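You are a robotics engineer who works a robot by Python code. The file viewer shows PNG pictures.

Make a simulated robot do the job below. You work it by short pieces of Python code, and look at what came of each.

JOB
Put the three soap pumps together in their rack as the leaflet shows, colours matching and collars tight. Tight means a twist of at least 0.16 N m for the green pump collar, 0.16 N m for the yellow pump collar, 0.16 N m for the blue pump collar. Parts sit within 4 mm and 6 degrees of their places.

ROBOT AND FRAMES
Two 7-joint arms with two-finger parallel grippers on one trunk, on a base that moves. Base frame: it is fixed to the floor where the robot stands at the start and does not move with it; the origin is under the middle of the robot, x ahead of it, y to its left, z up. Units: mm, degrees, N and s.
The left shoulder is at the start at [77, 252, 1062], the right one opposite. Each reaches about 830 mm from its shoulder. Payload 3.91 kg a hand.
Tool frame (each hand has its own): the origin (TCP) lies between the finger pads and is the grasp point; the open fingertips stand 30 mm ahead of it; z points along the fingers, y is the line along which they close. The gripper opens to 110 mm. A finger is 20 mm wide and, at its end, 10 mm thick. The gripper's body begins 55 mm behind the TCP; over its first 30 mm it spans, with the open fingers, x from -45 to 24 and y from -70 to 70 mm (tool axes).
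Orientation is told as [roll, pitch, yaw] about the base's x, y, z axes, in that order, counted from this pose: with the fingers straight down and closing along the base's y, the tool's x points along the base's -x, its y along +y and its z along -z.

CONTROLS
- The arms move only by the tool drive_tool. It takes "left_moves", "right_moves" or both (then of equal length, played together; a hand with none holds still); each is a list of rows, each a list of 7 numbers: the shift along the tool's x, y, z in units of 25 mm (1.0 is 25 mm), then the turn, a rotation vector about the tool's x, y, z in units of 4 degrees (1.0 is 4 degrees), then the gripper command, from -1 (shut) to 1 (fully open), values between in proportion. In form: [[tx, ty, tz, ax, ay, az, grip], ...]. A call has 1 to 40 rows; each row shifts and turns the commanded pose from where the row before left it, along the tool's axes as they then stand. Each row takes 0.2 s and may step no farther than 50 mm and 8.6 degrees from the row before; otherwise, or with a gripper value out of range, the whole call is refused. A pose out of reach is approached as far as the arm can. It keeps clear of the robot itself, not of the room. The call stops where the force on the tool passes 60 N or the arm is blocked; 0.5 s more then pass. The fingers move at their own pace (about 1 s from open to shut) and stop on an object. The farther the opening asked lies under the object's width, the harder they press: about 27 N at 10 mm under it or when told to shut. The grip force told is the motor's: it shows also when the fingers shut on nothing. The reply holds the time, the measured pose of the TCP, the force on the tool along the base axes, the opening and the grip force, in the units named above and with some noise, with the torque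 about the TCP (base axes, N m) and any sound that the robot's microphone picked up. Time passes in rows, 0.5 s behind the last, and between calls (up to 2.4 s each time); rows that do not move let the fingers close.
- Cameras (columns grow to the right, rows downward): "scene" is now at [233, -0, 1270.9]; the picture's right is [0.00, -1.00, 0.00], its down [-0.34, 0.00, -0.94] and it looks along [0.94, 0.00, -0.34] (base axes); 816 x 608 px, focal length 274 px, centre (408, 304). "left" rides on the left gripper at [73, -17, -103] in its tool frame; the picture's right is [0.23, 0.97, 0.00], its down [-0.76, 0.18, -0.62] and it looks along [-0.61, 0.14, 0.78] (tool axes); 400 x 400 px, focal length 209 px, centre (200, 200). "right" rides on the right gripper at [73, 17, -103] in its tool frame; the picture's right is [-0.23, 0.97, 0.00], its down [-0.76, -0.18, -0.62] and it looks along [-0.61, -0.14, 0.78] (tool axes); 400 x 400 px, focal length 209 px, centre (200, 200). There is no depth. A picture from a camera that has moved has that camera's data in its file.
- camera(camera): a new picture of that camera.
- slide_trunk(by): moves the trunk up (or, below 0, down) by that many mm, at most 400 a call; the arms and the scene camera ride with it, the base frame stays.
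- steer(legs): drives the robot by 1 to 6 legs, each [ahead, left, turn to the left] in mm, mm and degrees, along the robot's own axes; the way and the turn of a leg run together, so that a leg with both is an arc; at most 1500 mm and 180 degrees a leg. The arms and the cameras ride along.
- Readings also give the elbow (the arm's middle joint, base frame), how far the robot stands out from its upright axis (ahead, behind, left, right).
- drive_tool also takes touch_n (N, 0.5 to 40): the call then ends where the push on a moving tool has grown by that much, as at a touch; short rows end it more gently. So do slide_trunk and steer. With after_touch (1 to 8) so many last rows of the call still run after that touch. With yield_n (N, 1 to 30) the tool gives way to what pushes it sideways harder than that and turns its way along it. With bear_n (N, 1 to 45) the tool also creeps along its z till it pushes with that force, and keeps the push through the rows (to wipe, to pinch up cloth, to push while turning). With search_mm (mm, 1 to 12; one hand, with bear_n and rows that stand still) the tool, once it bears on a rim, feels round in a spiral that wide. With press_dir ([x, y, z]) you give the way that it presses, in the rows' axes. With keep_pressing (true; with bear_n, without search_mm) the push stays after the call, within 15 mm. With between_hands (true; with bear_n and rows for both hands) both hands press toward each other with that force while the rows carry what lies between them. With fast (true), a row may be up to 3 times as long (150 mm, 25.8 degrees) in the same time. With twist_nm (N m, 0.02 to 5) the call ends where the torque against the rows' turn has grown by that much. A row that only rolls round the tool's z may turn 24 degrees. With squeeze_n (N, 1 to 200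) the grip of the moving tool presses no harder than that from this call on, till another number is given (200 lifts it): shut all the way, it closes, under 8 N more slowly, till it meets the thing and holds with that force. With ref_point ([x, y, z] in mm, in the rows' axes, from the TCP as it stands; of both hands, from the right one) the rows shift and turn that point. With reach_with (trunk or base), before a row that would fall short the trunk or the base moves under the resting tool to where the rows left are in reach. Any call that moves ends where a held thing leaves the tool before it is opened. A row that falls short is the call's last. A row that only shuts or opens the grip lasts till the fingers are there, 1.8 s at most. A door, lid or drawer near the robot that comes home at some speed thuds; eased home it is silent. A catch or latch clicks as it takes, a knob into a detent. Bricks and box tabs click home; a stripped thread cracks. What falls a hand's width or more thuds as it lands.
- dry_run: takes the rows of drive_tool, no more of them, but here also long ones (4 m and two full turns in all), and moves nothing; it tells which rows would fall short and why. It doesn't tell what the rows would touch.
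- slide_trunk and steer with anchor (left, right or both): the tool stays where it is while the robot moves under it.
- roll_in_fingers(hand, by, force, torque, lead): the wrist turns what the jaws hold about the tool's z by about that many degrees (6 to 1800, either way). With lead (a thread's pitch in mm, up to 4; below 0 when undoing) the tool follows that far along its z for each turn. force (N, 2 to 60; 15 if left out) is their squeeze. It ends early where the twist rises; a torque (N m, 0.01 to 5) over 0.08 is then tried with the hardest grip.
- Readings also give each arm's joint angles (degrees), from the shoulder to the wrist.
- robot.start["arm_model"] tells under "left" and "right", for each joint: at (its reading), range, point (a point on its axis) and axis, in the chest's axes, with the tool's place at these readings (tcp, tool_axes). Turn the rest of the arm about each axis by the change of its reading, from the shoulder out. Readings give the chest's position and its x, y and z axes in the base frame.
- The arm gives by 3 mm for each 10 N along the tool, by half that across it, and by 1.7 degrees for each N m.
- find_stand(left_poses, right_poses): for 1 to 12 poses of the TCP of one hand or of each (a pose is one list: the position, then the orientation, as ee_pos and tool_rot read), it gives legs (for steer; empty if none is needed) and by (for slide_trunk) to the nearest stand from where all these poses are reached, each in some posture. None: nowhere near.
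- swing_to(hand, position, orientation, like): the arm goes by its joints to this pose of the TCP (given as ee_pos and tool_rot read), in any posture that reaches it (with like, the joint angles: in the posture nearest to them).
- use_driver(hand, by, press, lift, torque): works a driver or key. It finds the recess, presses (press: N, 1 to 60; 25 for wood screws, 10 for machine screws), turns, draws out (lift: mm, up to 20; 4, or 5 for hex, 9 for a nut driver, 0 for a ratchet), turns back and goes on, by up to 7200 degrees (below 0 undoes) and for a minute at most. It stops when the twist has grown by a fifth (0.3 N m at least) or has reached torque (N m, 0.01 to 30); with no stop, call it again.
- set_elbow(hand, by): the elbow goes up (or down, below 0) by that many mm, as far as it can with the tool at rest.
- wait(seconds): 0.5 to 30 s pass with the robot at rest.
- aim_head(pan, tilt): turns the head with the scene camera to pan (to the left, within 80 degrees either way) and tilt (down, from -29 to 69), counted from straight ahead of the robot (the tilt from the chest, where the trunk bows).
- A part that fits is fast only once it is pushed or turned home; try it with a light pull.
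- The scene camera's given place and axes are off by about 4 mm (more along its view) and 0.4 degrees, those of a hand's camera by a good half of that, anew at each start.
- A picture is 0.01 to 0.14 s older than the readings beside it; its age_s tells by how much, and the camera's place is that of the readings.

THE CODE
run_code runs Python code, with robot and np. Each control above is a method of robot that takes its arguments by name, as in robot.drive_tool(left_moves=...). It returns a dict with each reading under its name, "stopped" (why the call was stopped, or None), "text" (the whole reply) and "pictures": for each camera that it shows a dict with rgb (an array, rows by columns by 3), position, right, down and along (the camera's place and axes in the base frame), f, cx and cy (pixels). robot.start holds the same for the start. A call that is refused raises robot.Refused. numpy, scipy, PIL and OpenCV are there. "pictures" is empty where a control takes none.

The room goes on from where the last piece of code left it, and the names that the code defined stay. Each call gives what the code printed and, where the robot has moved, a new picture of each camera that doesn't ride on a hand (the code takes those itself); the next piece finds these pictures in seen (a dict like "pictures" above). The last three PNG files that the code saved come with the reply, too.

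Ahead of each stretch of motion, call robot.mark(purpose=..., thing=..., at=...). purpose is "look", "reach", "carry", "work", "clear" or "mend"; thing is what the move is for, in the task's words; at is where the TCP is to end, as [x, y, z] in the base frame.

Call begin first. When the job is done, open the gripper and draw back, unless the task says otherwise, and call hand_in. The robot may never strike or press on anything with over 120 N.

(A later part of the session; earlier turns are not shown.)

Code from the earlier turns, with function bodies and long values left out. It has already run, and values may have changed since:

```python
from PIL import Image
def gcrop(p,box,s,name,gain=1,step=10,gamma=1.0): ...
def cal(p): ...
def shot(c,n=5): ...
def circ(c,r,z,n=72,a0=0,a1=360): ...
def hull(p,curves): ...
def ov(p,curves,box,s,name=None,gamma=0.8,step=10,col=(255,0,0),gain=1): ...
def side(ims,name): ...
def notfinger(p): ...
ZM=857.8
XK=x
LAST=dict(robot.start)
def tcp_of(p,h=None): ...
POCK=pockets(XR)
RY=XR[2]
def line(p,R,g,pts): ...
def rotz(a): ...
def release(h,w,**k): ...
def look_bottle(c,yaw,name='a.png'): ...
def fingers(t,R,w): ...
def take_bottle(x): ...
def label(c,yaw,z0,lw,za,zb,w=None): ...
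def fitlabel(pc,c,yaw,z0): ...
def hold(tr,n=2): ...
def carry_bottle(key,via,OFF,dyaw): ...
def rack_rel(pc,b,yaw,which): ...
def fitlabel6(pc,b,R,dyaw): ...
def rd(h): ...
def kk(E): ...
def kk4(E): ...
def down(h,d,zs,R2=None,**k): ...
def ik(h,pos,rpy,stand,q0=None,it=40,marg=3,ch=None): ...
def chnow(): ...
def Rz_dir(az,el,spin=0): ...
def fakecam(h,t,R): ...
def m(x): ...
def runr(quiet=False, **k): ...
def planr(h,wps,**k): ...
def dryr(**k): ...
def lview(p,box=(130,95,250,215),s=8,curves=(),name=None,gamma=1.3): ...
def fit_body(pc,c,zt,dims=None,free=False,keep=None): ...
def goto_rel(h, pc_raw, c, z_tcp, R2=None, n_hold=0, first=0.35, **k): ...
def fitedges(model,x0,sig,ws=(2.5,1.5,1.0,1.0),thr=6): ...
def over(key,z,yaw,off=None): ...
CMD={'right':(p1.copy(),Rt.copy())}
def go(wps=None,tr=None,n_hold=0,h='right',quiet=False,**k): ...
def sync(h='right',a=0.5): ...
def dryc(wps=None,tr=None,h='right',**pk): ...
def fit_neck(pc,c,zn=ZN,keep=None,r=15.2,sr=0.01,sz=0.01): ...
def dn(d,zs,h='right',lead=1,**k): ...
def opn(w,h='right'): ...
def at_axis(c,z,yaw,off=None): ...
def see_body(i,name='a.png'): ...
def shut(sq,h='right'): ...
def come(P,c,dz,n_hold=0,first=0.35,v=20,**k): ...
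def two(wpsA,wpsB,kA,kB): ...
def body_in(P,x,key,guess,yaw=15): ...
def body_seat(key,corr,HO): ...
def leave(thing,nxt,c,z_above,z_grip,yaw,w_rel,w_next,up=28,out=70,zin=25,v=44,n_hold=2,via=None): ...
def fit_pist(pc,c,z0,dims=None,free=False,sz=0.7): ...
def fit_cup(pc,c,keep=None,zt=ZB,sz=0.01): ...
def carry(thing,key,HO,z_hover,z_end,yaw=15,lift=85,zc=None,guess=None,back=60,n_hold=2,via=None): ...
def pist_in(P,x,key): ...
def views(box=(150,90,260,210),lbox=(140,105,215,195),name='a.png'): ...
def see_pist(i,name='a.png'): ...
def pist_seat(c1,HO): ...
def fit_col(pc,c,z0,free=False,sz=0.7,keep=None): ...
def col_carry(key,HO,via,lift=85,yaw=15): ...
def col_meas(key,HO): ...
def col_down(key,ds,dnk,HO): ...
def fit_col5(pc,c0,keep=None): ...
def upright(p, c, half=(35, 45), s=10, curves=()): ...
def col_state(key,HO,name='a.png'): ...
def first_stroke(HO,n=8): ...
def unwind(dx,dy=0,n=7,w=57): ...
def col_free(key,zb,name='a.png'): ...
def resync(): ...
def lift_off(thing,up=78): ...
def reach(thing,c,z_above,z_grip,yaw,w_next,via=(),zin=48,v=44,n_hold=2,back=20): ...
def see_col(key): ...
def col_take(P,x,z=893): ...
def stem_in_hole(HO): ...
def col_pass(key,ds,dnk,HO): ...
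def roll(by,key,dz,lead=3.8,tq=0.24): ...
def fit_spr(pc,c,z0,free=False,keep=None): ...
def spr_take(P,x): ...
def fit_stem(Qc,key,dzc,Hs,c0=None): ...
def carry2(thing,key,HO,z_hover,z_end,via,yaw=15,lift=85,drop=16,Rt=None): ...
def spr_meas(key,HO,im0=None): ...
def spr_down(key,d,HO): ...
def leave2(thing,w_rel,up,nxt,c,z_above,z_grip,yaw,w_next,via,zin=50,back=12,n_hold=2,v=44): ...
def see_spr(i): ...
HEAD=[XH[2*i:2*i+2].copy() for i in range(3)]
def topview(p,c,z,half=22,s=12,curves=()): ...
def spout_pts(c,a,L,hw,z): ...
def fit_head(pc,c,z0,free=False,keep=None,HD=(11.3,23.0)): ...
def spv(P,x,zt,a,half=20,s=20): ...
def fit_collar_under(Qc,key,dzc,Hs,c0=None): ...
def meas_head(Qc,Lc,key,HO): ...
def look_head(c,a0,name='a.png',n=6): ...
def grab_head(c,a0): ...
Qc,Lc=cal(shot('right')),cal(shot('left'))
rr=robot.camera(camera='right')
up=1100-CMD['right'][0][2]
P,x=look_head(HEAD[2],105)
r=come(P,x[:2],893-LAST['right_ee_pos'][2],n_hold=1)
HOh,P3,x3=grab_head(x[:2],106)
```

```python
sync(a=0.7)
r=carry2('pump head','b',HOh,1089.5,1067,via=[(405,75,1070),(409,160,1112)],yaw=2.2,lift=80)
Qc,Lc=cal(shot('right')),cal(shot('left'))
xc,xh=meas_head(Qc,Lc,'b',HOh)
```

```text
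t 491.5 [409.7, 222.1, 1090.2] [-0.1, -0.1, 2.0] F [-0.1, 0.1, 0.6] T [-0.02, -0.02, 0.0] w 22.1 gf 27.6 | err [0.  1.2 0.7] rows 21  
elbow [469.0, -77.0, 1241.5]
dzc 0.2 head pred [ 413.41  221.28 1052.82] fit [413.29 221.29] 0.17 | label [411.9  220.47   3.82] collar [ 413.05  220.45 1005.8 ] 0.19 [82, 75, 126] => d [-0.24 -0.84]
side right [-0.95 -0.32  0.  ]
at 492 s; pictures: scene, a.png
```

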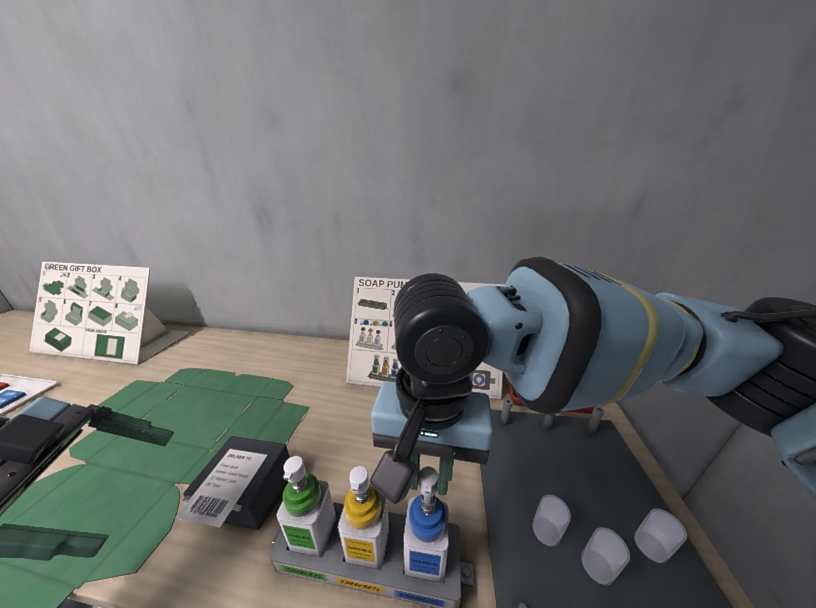

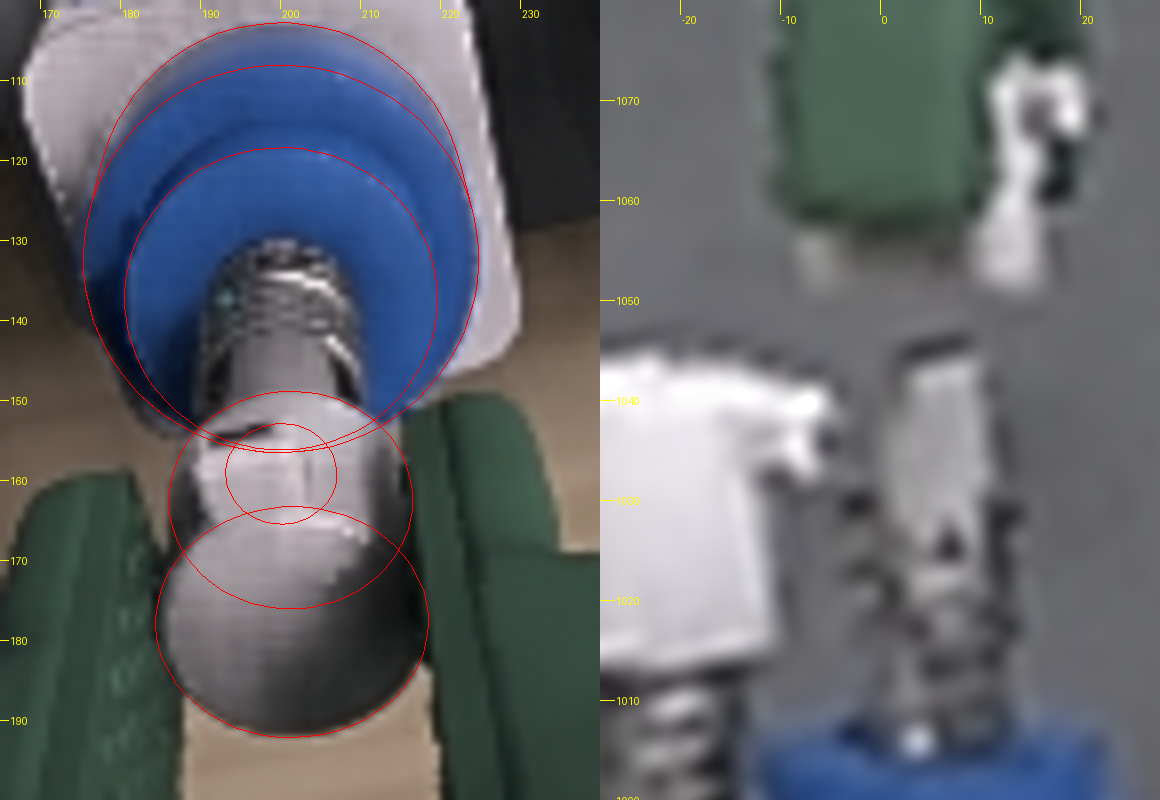

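```python
robot.mark(purpose='carry',thing='pump head',at=[409.3,221.2,1078])
r=dn([-0.5,-0.9],[1,2.5,4.5,6.5,8.5,10.5,13,15.5,18,20],touch_n=4)
Qc,Lc=cal(shot('right')),cal(shot('left'))
xc,xh=meas_head(Qc,Lc,'b',HOh)
zb=r['right_ee_pos'][2]-HOh[2]; d=xc[:2]-xh[:2]; print('head bottom',zb)
if zb<1043 and np.linalg.norm(d)<1.5:
    robot.mark(purpose='work',thing='pump head',at=[409.3,221.2,1067])
    r=dn(0.8*d,[0]*7,bear_n=20)
    Qc,Lc=cal(shot('right')),cal(shot('left'))
    xc,xh=meas_head(Qc,Lc,'b',HOh)
```

```text
t 493.9 [410.0, 220.1, 1076.7] [-0.1, -0.1, 2.0] F [0.3, -0.8, 0.8] T [0.01, -0.04, -0.04] w 22.1 gf 26.5 | err [0.8 0.1 7.2] rows 10 stopped in row 9 (right hand): the force on the tool changed by as much as was asked; the  
   sank 13.5 of 20 CMD [ 409.2   219.97 1076.  ]
dzc 0.3 head pred [ 411.84  221.13 1039.41] fit [411.71 221.23] 0.18 | label [410.72 221.26   3.83] collar [ 412.09  221.19 1004.74] 0.2 [79, 74, 123] => d [ 0.38 -0.04]
side right [-0.95 -0.32  0.  ]
head bottom 1039.1111157376622
t 495.5 [409.7, 221.9, 1066.4] [0.3, -0.4, 1.8] F [0.0, -0.7, 18.5] T [-0.02, -0.01, 0.0] w 22.1 gf 27.8 | err [ 0.2  2.  -9.6] rows 7  ['heard: snap']
   sank 10.3 of 0 CMD [ 409.5   219.94 1065.7 ]
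dzc -0.5 head pred [ 412.83  222.11 1028.35] fit [412.82 222.09] 0.18 | label [411.52 221.74   3.83] collar [ 412.87  221.64 1003.79] 0.22 [78, 83, 112] => d [ 0.06 -0.45]
side right [-0.95 -0.32  0.  ]
at 496 s; pictures: scene, a.png
```

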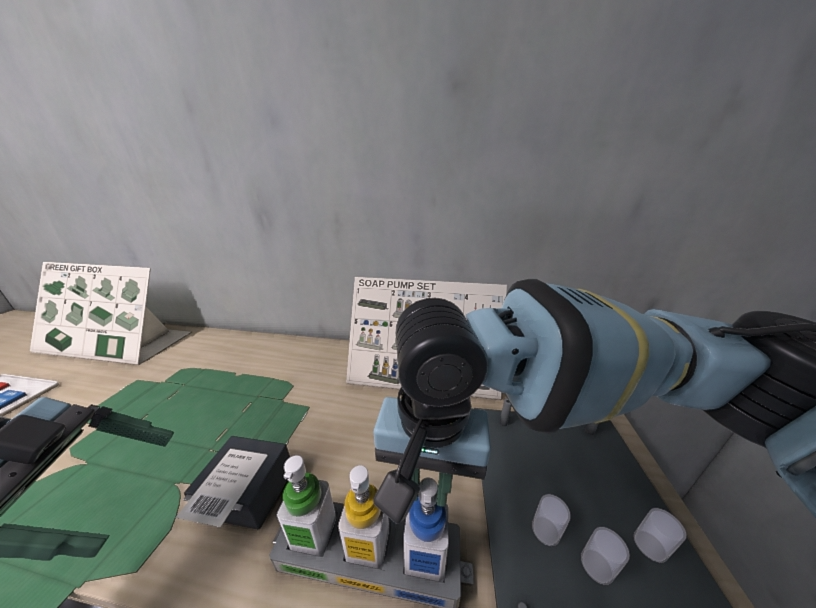

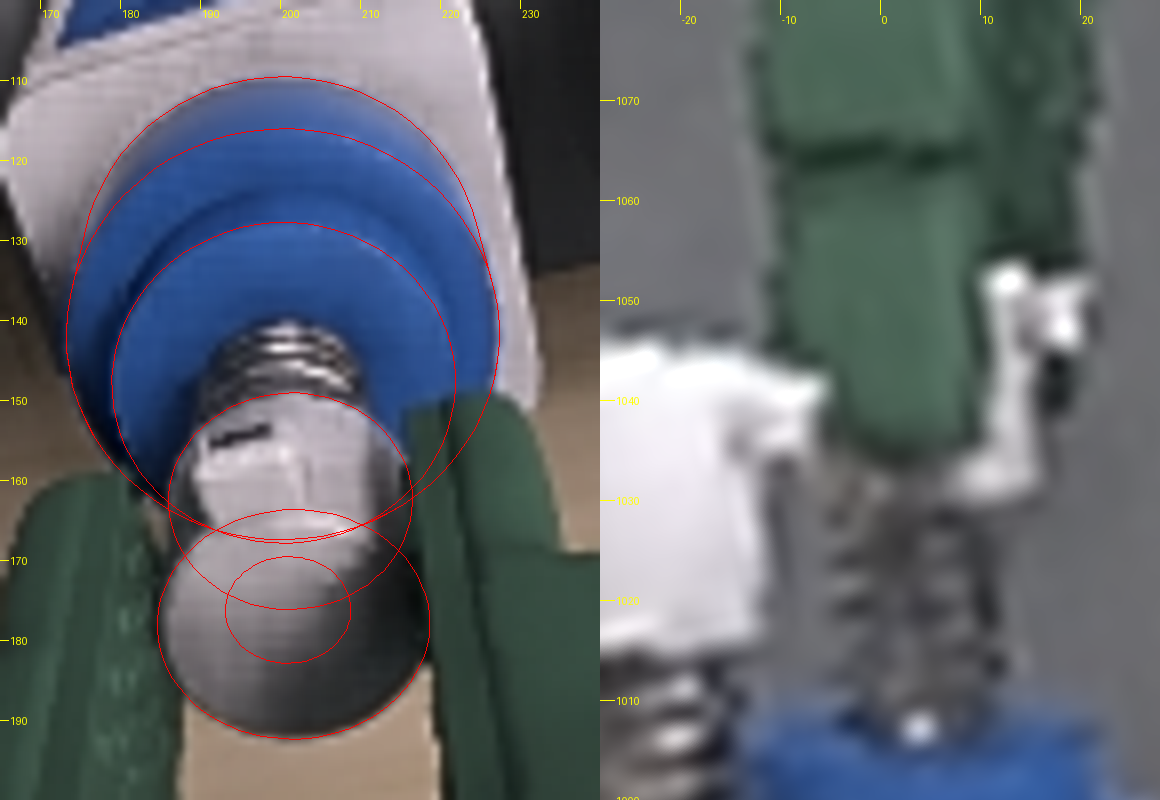

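```python
robot.mark(purpose='clear',thing='pump head',at=[410,221,1102])
r=opn(40); print(r['right_ee_pos'],r['right_contact_force'])
CMD['right']=(rd('right')[0]-[0,0,9.5],CMD['right'][1])
up=1102-CMD['right'][0][2]
CAP=[np.array(XK[0:2]),np.array(XK[2:4]),np.array(XK[4:6])]
r=leave2('pump head',None,up,'clear cap',CAP[0],966,907,15,64,via=[(450,135,1085)])
P=cal(shot('right',8)); t,R=tcp_of(P); dzc=t[2]-LAST['right_ee_pos'][2]; print(t,dzc); z0=ZM+0.7*dzc
side([gcrop(P,(140,70,270,200),6,None,gamma=1.0),ov(P,[circ(CAP[0],21,z0),circ(CAP[0],21,z0+64)],(140,70,270,200),6,gamma=1.0)],'a.png')
Image.fromarray(P['rgb']).resize((1000,1000),Image.BICUBIC).save('b.png')
```

```text
[411.9, 222.0, 1066.4] [-0.3, 0.4, -0.3]
t 500.3 [489.7, 26.0, 967.4] [-0.1, -0.1, 14.8] F [0.3, 0.1, -0.1] T [-0.02, -0.01, -0.02] w 63.4 gf 0.1 | err [-2.4 -3.3  1.4] rows 16  
elbow [403.4, -267.1, 1164.9] [103.5, 52.1, -87.0, 121.2, 84.5, -90.0, 64.1]
[490.54  26.18 968.45] 1.0478481047458672
at 500 s; pictures: scene, a.png, b.png
```

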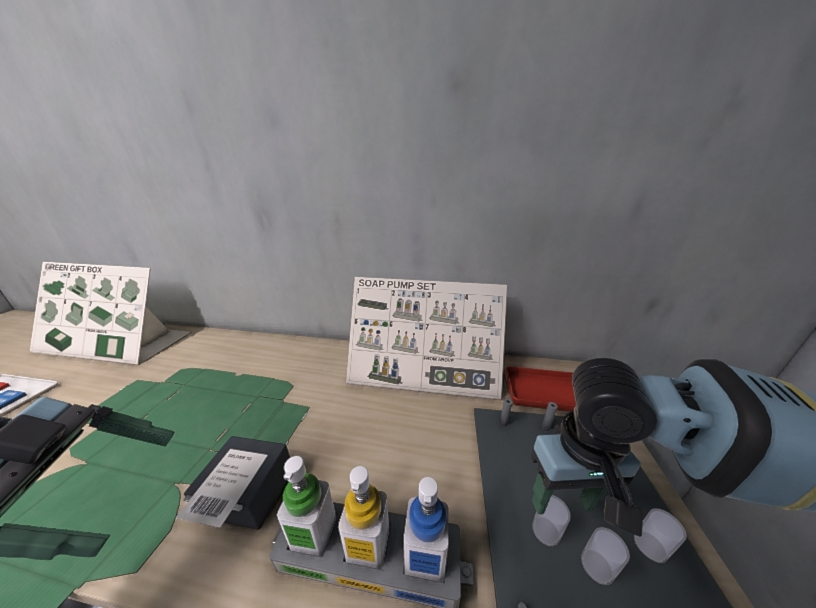

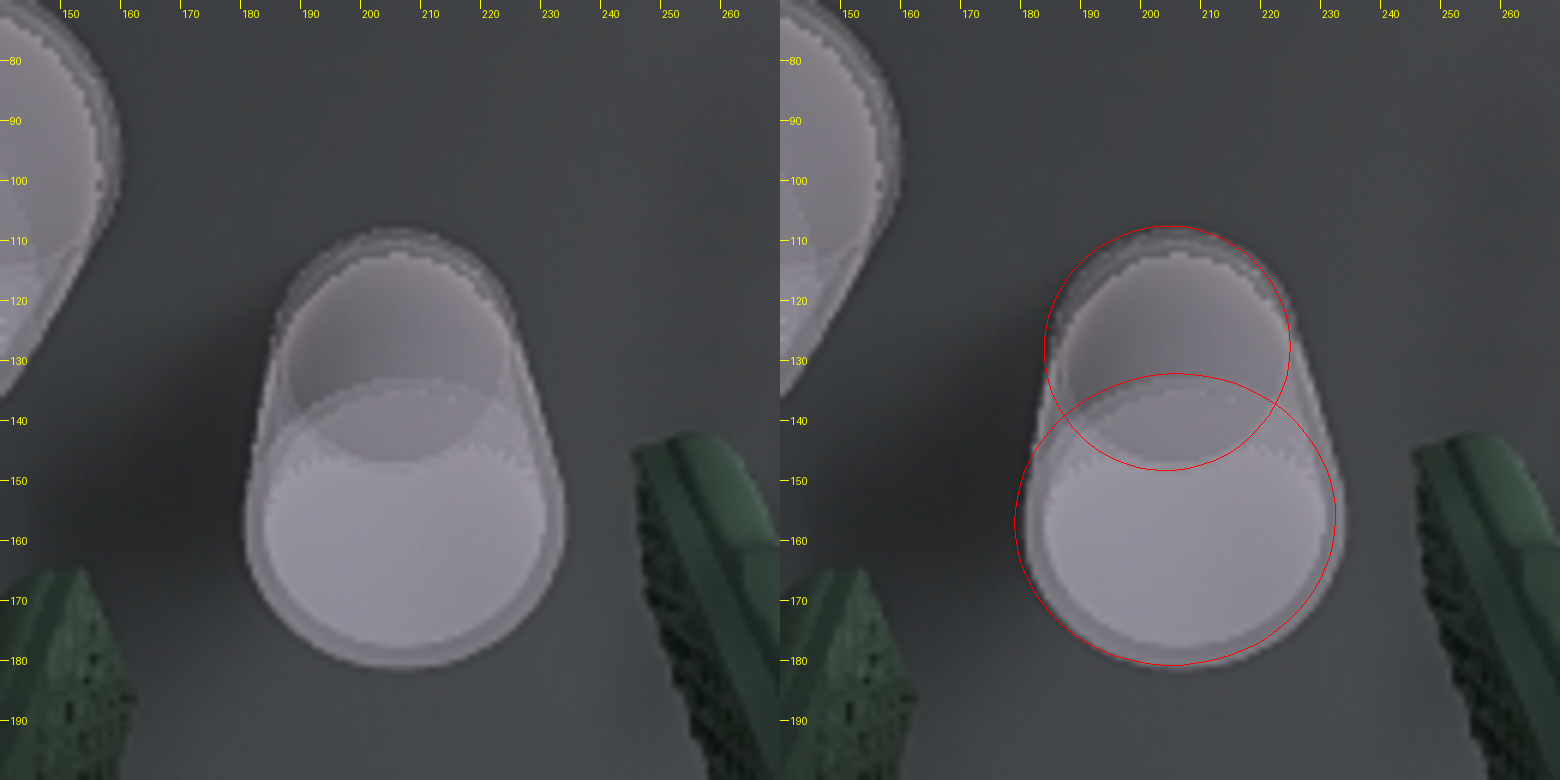

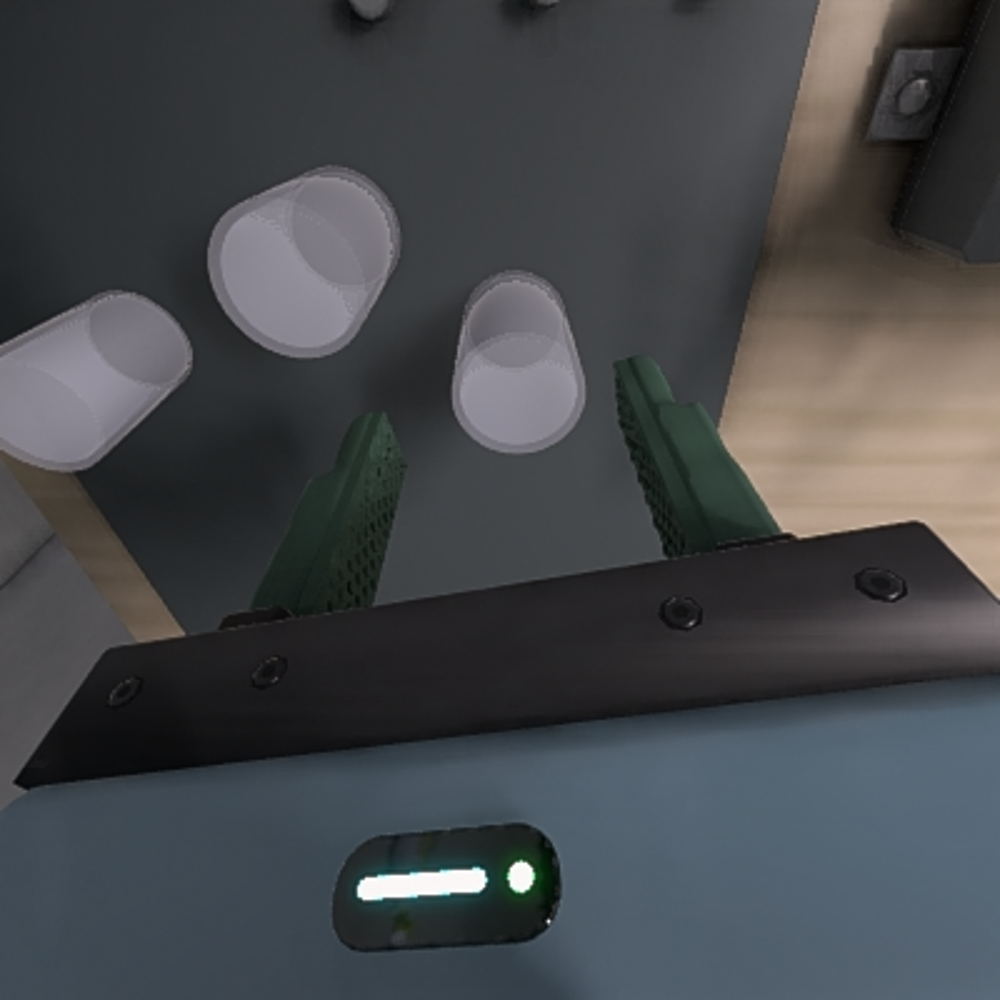

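```python
KD=[20.7,20.7,64.0]
def fit_cap(pc,c,z0,free=False,keep=None,ws=(2.5,1.5,1,1)):
    nfk=notfinger(pc); kf=(lambda E:nfk(E)&keep(E)) if keep else nfk
    m=lambda x:[(pc,hull(pc,[circ(x[:2],x[2],z0),circ(x[:2],x[3],z0+x[4])]),kf)]
    x,Es,e=fitedges(m,np.r_[c[:2],KD],[3,3]+([1,1,3] if free else [.01]*3),ws=ws,thr=3)
    return x,e,[circ(x[:2],x[2],z0),circ(x[:2],x[3],z0+x[4])],Es
cvs=[]
for c in (CAP[0]+[0,1],CAP[1]+[0,1],CAP[2]+[0,1]):
    x_,e,cv,Es=fit_cap(P,c,z0,free=True); print(x_,round(e,2),len(Es[0])); cvs+=cv
ov(P,cvs,(0,55,250,195),6,'a.png',gamma=1.0)
```

```text
[492.84  32.05  21.19  21.18  63.87] 0.18 201
[460.68 -32.94  21.17  21.22  63.81] 0.18 238
[ 505.42 -125.41   21.2    21.35   63.67] 0.18 192
at 500 s; pictures: a.png
```

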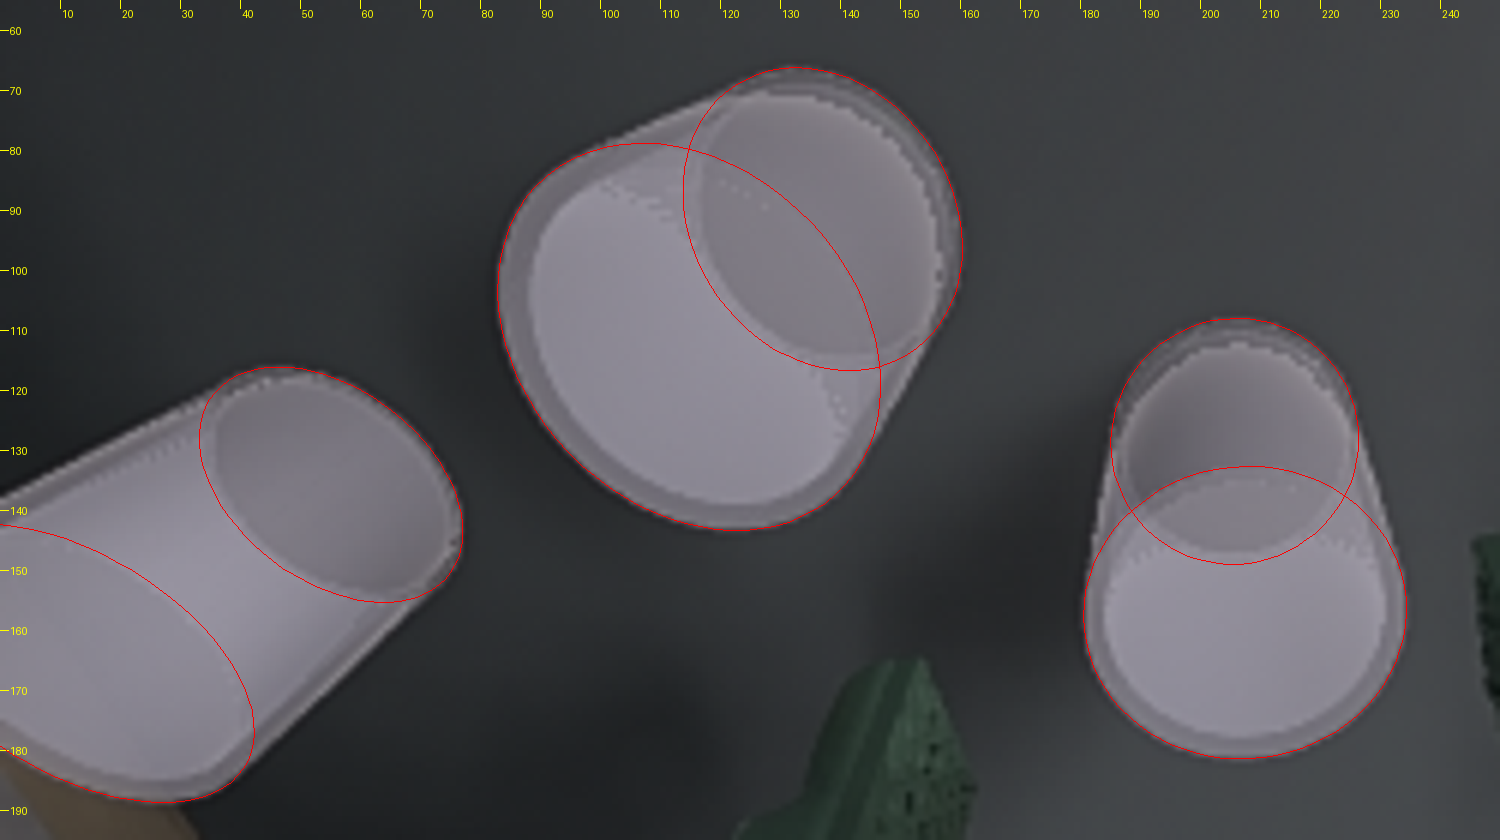

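```python
KD=[21.2,21.2,63.8]
x=fit_cap(P,CAP[0]+[0.5,1.3],z0)[0]
robot.mark(purpose='reach',thing='clear cap',at=[x[0],x[1],905])
r=come(P,x[:2],905-LAST['right_ee_pos'][2],n_hold=1,first=0.2,v=26)
def grab_cap(c):
    P2=cal(shot('right')); t2,R2=tcp_of(P2); dz2=t2[2]-LAST['right_ee_pos'][2]
    x2,e,cv,Es=fit_cap(P2,c,ZM+0.7*dz2); o=R2.T@(np.r_[x2[:2],ZM+0.7*dz2]-t2); print('before shut',x2[:2],round(e,2),len(Es[0]),'in tool',o)
    ov(P2,cv,(145,115,260,245),6,'b.png',gamma=1.0)
    assert abs(o[0]+0.6)<3 and abs(o[1]-1.3)<3
    r=shut(22)
    P3=cal(shot('right',8)); t3,R3=tcp_of(P3); zb=t3[2]-o[2]
    x3,e,cv,Es=fit_cap(P3,(t3+R3@np.array([o[0],0.7,0]))[:2],zb); HO=R3.T@(np.r_[x3[:2],zb]-t3); print(x3,round(e,2),len(Es[0]),'in tool',HO)
    ov(P3,cv,(145,115,260,245),7,'a.png',gamma=1.0); return HO,P3,x3
HOk,P3,x3=grab_cap(x[:2])
```

```text
shift [2.1  4.42] dz -62.4
t 502.0 [491.6, 32.2, 904.6] [-0.1, 0.0, 14.8] F [-0.5, 0.0, 0.8] T [-0.02, 0.0, 0.02] w 63.4 gf 0.2 | err [-2.6 -1.5  1. ] rows 7  
before shut [493.12  31.63] 0.37 259 in tool [-0.7  -0.21 47.05]
t 503.2 [491.5, 32.3, 904.6] F [-0.7, 0.1, -0.2] w 41.8 gf 20.0 
[493.32  32.9   21.2   21.2   63.8 ] 0.37 154 in tool [-1.26  0.81 47.06]
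at 503 s; pictures: scene, b.png, a.png
```

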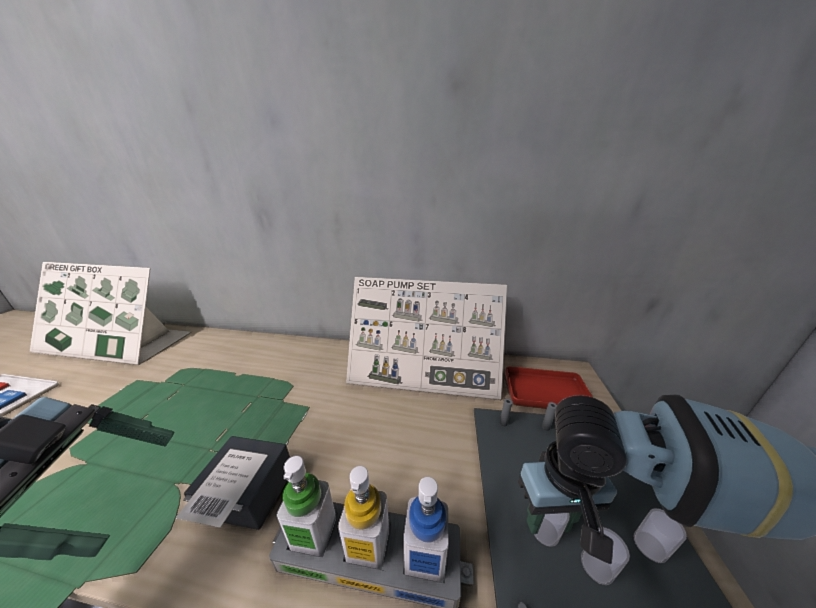

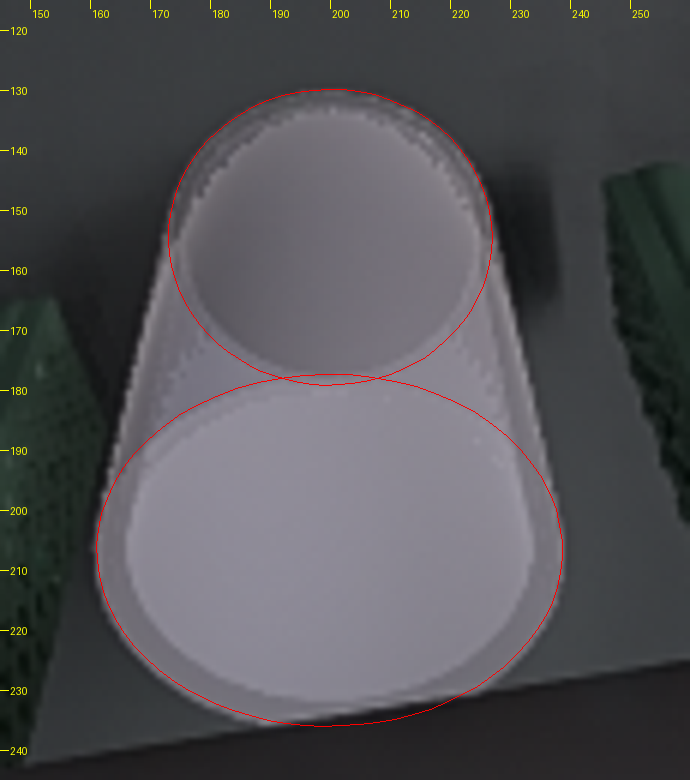

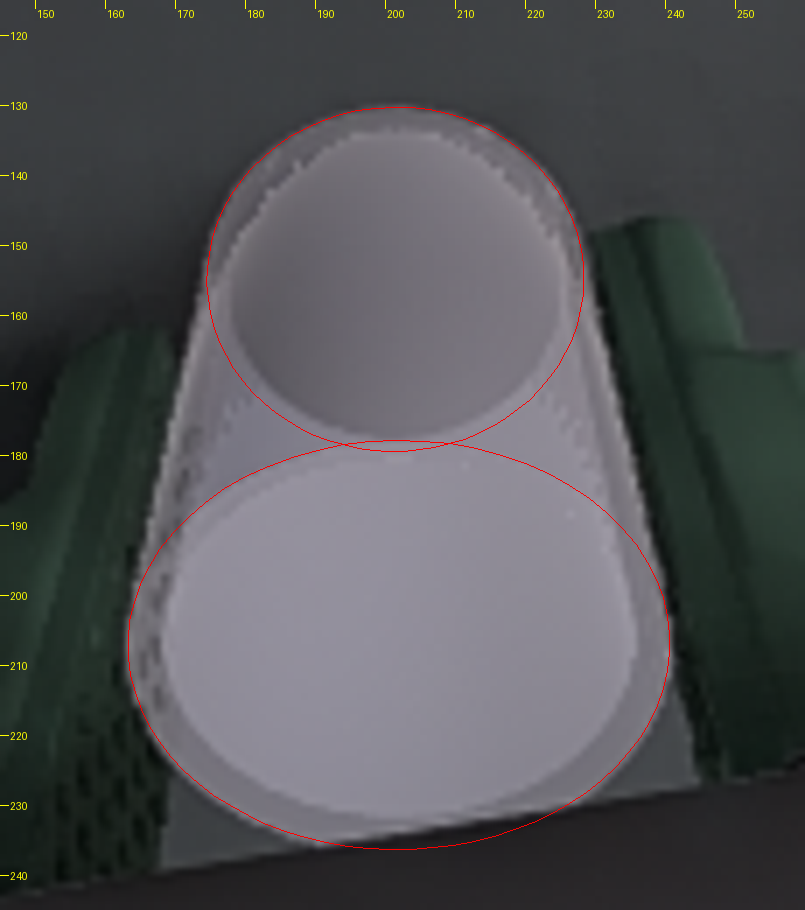

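```python
sync(a=0.7)
AX0={'g':np.array([403.6,396.8]),'y':np.array([407.7,309.2]),'b':np.array([411.7,221.5])}
AX={k:v+[-1.5,0] for k,v in AX0.items()}
r=carry2('clear cap','g',HOk,1104.5,1042,via=[(520,180,1090),(490,310,1126),(448,375,1128)],yaw=15,lift=80)
def meas_cap(Qc,Lc,key,HO,zs=1040):
    t,R=tcp_of(Qc); dzc=t[2]-LAST['right_ee_pos'][2]; hb=t+R@HO
    cvh=[circ(hb[:2],21.2,hb[2]),circ(hb[:2],21.2,hb[2]+63.8)]; Hh=hull(Qc,cvh)
    xl,e=fitlabel(Qc,POCK[key]+[-0.5,2],RY,861.9+dzc*0.7)
    xc,ec,cv,Es=fit_collar_under(Qc,key,dzc,[Hh],xl[:2]+[1.2,0])
    print('dzc',round(dzc,1),'cap bottom',hb,'| label',xl[:3],'->',xl[:2]+[1.25,0]-hb[:2],'collar',xc,round(ec,2),[len(E) for E in Es],'=> d',xc[:2]-hb[:2])
    im,rt=upright(Lc,np.r_[xc[:2],zs],half=(34,45),s=9)
    side([ov(Qc,cv+cvh,(160,85,245,195),7.4,None,gamma=1.0),im],'a.png'); print('side right',rt)
    return xc,hb,xl
Qc,Lc=cal(shot('right')),cal(shot('left'))
xc,hb,xl=meas_cap(Qc,Lc,'g',HOk)
```

```text
t 507.5 [401.2, 394.3, 1104.6] [-0.1, 0.0, 14.8] F [-0.5, 0.6, 0.6] T [0.04, 0.02, -0.02] w 41.8 gf 20.1 | err [ 0.1 -1.4  0.1] rows 21  
elbow [423.5, 91.3, 1245.2]
dzc 1.0 cap bottom [ 401.38  395.21 1058.52] | label [400.49 395.79   4.48] -> [0.36 0.58] collar [ 401.94  395.99 1004.26] 0.2 [64, 48, 99] => d [0.56 0.79]
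side right [-0.89 -0.46  0.  ]
at 508 s; pictures: scene, a.png
```

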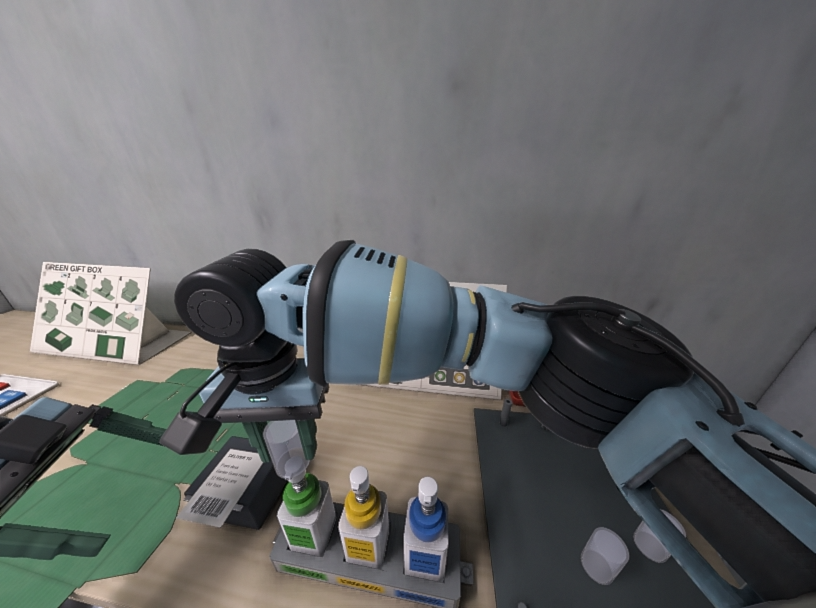

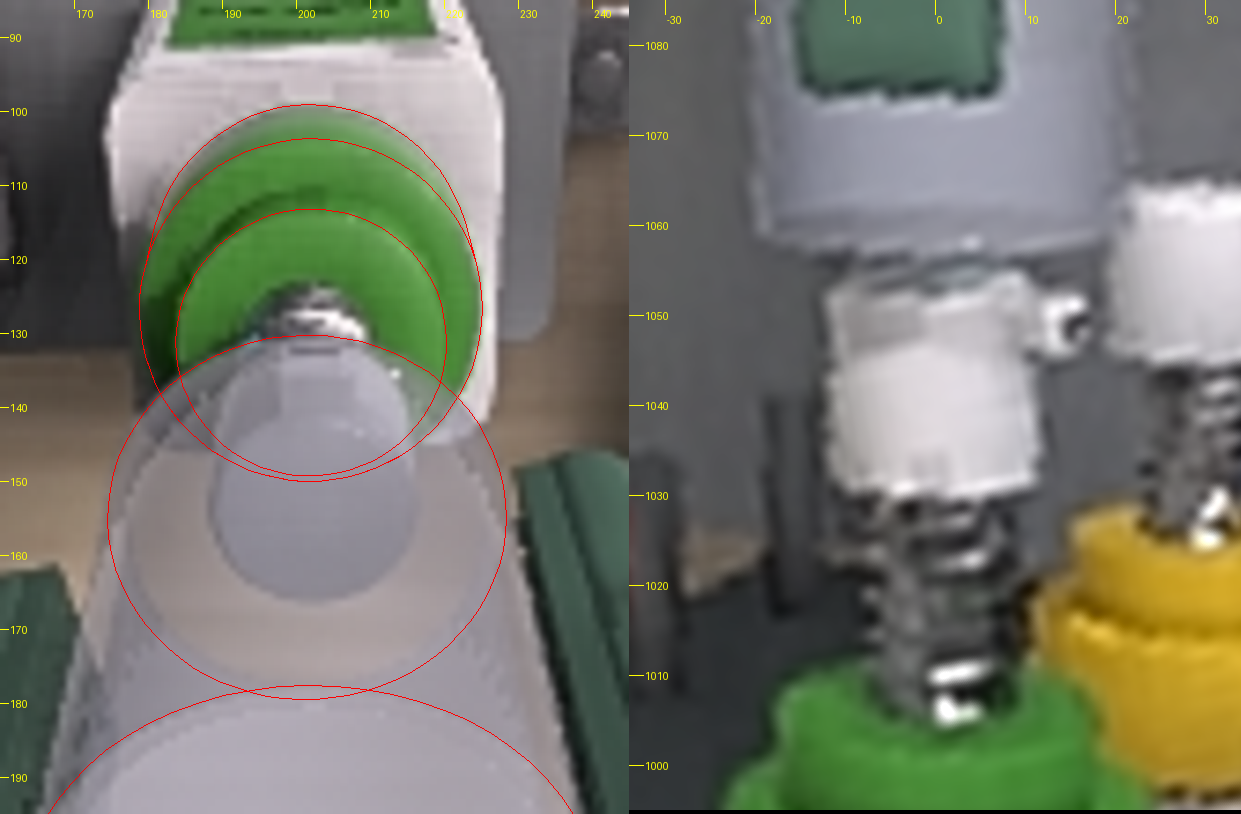

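```python
robot.mark(purpose='carry',thing='clear cap',at=[401.5,395,1057])
r=dn([-0.2,0.8],[2,5,9,13,17,22,27,32,37,41,44.5,46.5,47,47],touch_n=3)
Qc,Lc=cal(shot('right')),cal(shot('left'))
xc,hb,xl=meas_cap(Qc,Lc,'g',HOk,zs=1020)
```

```text
t 510.5 [401.9, 395.8, 1058.7] [-0.1, 0.0, 14.8] F [0.2, -0.6, 0.3] T [0.0, -0.02, 0.0] w 41.8 gf 20.3 | err [ 1.  -0.7  1.2] rows 14  
   sank 45.9 of 47 CMD [ 400.9   396.49 1057.5 ]
dzc -1.2 cap bottom [ 402.13  395.29 1010.41] | label [402.05 396.26   4.35] -> [1.17 0.96] collar [ 402.83  395.89 1006.9 ] 0.41 [0, 79, 96] => d [0.7  0.59]
side right [-0.89 -0.46  0.  ]
at 511 s; pictures: scene, a.png
```

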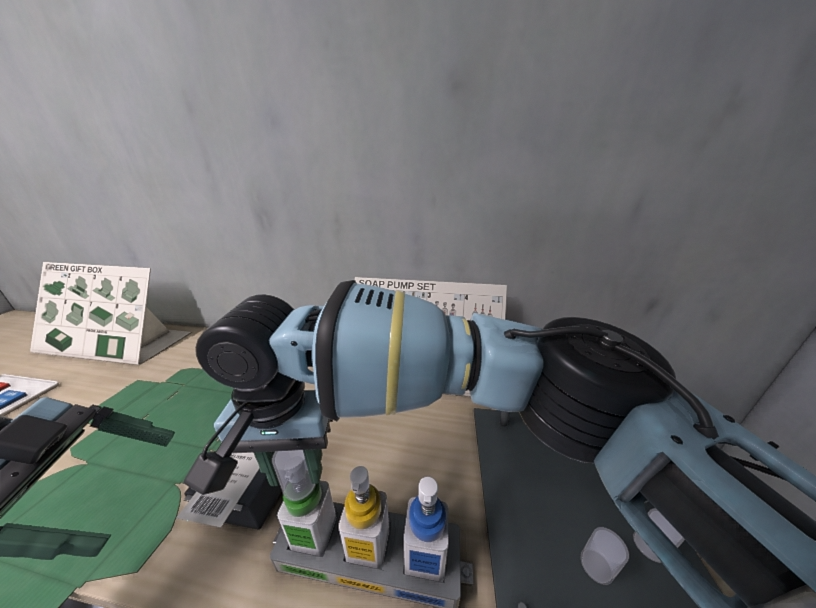

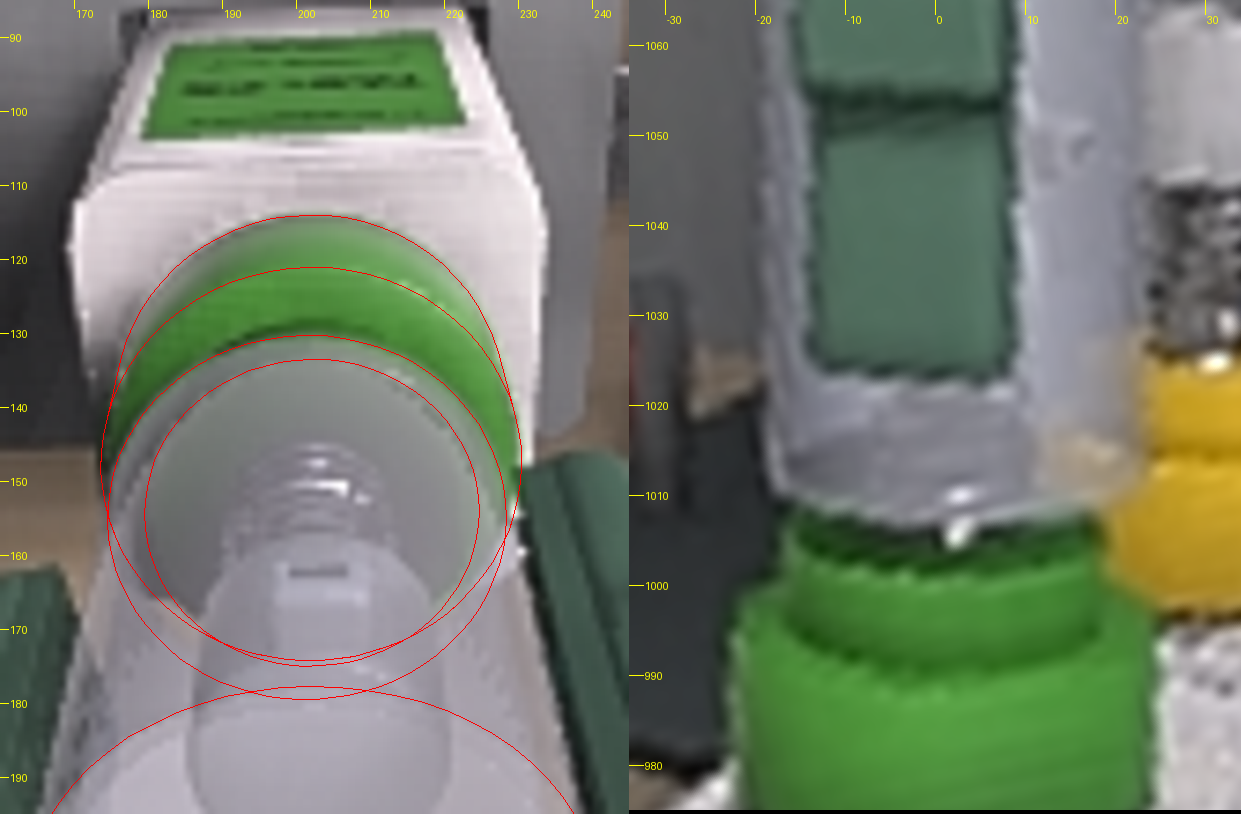

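```python
r=dn([0.9,0.7],[0.8,2.5,4.5,6.5,8.5,10.5,12.5,14.5,16.5,18.5,20],touch_n=4)
print('cap bottom',r['right_ee_pos'][2]-HOk[2])
Qc,Lc=cal(shot('right')),cal(shot('left'))
xc,hb,xl=meas_cap(Qc,Lc,'g',HOk,zs=1020)
```

```text
t 513.2 [400.9, 395.9, 1042.8] [-0.1, 0.0, 14.8] F [0.9, -0.5, 0.6] T [-0.01, -0.06, 0.03] w 41.8 gf 19.9 | err [-0.9 -1.3  5.3] rows 11 stopped in row 11 (right hand): the force on the tool changed by as much as was asked; the 
   sank 15.9 of 20 CMD [ 401.8   397.19 1041.6 ]
cap bottom 995.7449163995817
dzc -0.3 cap bottom [402.18 396.73 995.48] | label [401.47 396.39   3.89] -> [ 0.54 -0.34] collar [ 402.43  396.27 1007.04] 0.39 [0, 81, 102] => d [ 0.25 -0.46]
side right [-0.89 -0.46  0.  ]
at 513 s; pictures: scene, a.png
```

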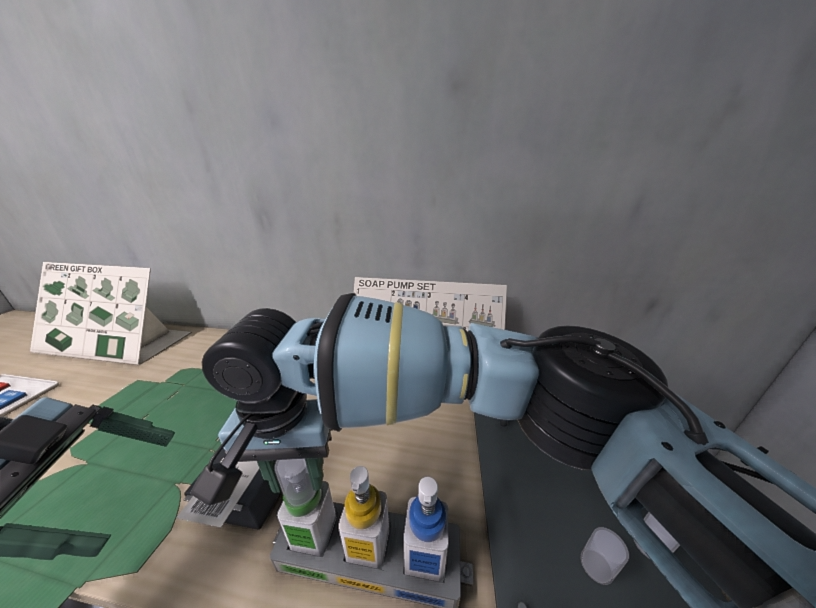

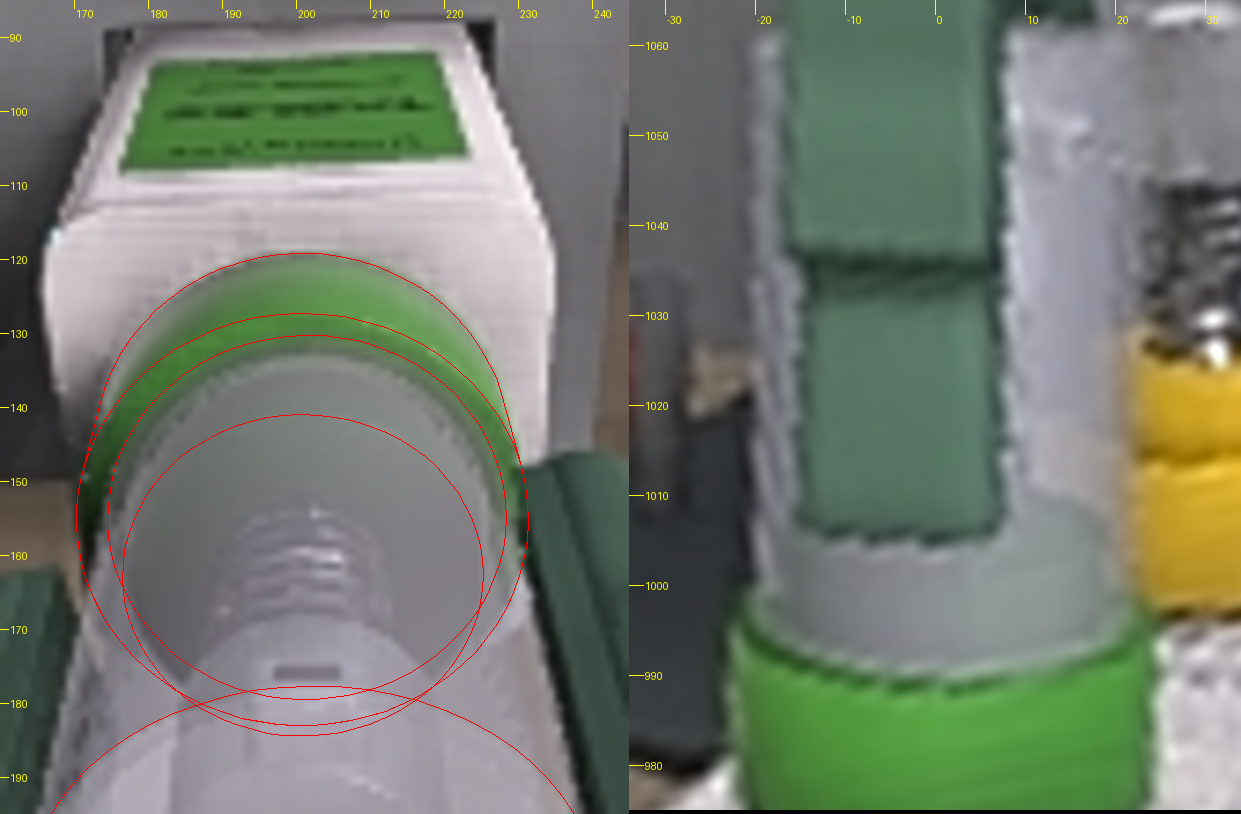

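```python
robot.mark(purpose='work',thing='clear cap',at=[401,396,1041.5])
r=dn([0.2,-0.3],[0]*5,bear_n=15)
print('cap bottom',r['right_ee_pos'][2]-HOk[2])
Qc,Lc=cal(shot('right')),cal(shot('left'))
xc,hb,xl=meas_cap(Qc,Lc,'g',HOk,zs=1020)
```

```text
t 514.4 [400.9, 395.5, 1042.7] [0.2, -0.2, 14.8] F [0.0, 1.0, 13.3] T [0.08, -0.01, -0.01] w 41.8 gf 19.9 | err [-1.1 -1.4  1.1] rows 5  
   sank 0.1 of 0 CMD [ 402.    396.89 1041.5 ]
cap bottom 995.6449163995818
dzc 0.7 cap bottom [403.2  396.92 996.35] | label [402.45 396.52   3.86] -> [ 0.51 -0.4 ] collar [ 403.43  396.47 1008.  ] 0.39 [0, 80, 102] => d [ 0.24 -0.45]
side right [-0.89 -0.46  0.  ]
at 514 s; pictures: scene, a.png
```

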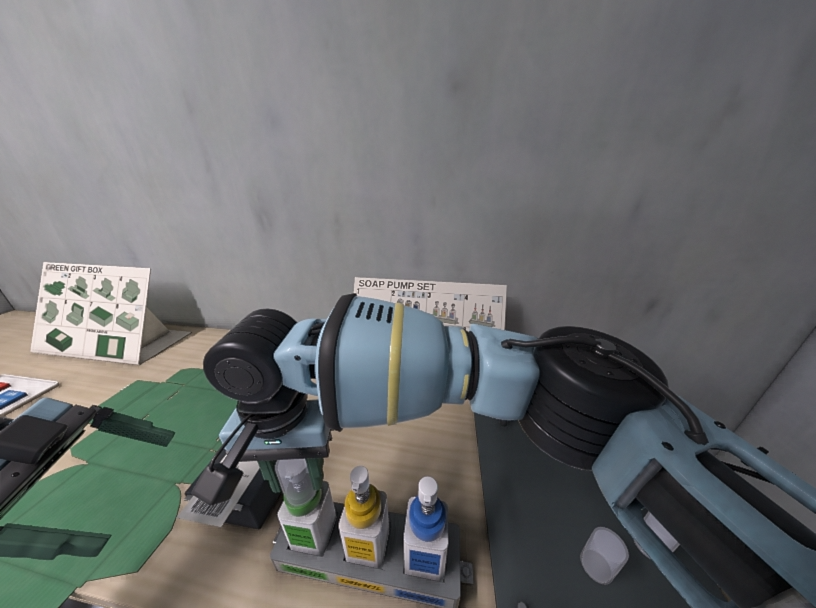

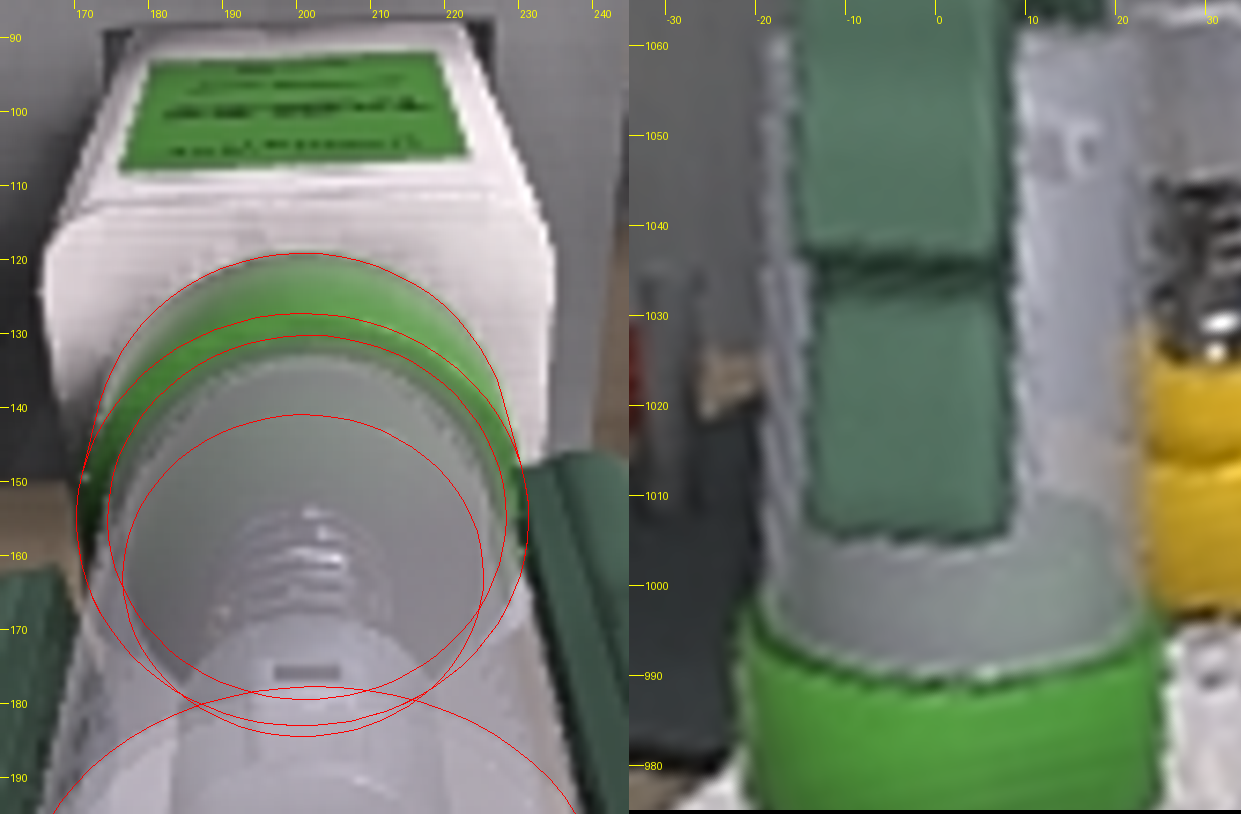

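```python
robot.mark(purpose='clear',thing='clear cap',at=[401,396,1106])
r=opn(58); print(r['right_ee_pos'],r['right_contact_force'])
CMD['right']=(rd('right')[0]-[0,0,6.5],CMD['right'][1])
up=1106-CMD['right'][0][2]
CAP=[np.array([492.8,32.0]),np.array([460.7,-33.0]),np.array([505.4,-125.4])]
r=leave2('clear cap',None,up,'clear cap',CAP[1],966,905,15,64,via=[(470,290,1110),(485,120,1075)])
def look_cap(c):
    P=cal(shot('right',6)); t,R=tcp_of(P); dzc=t[2]-LAST['right_ee_pos'][2]; z0=ZM+0.7*dzc
    x,e,cv,Es=fit_cap(P,c,z0,ws=(3.5,2.5,1.5,1,1)); print(x,round(e,2),len(Es[0]),'dzc',round(dzc,1))
    ov(P,cv,(130,70,280,210),5.5,'a.png',gamma=1.0); return P,x
P,x=look_cap(CAP[1])
```

```text
[401.8, 395.1, 1042.8] [-0.3, -0.3, 0.2]
t 519.8 [459.8, -33.9, 965.2] [0.0, 0.2, 14.9] F [-0.7, -1.1, 0.6] T [0.0, -0.01, 0.03] w 63.8 gf 0.2 | err [-0.7  0.6 -0.8] rows 21  
elbow [348.6, -324.5, 1160.2] [99.7, 64.7, -84.4, 129.5, 83.7, -89.7, 59.7]
[459.88 -32.73  21.2   21.2   63.8 ] 0.18 206 dzc 0.5
at 520 s; pictures: scene, a.png
```

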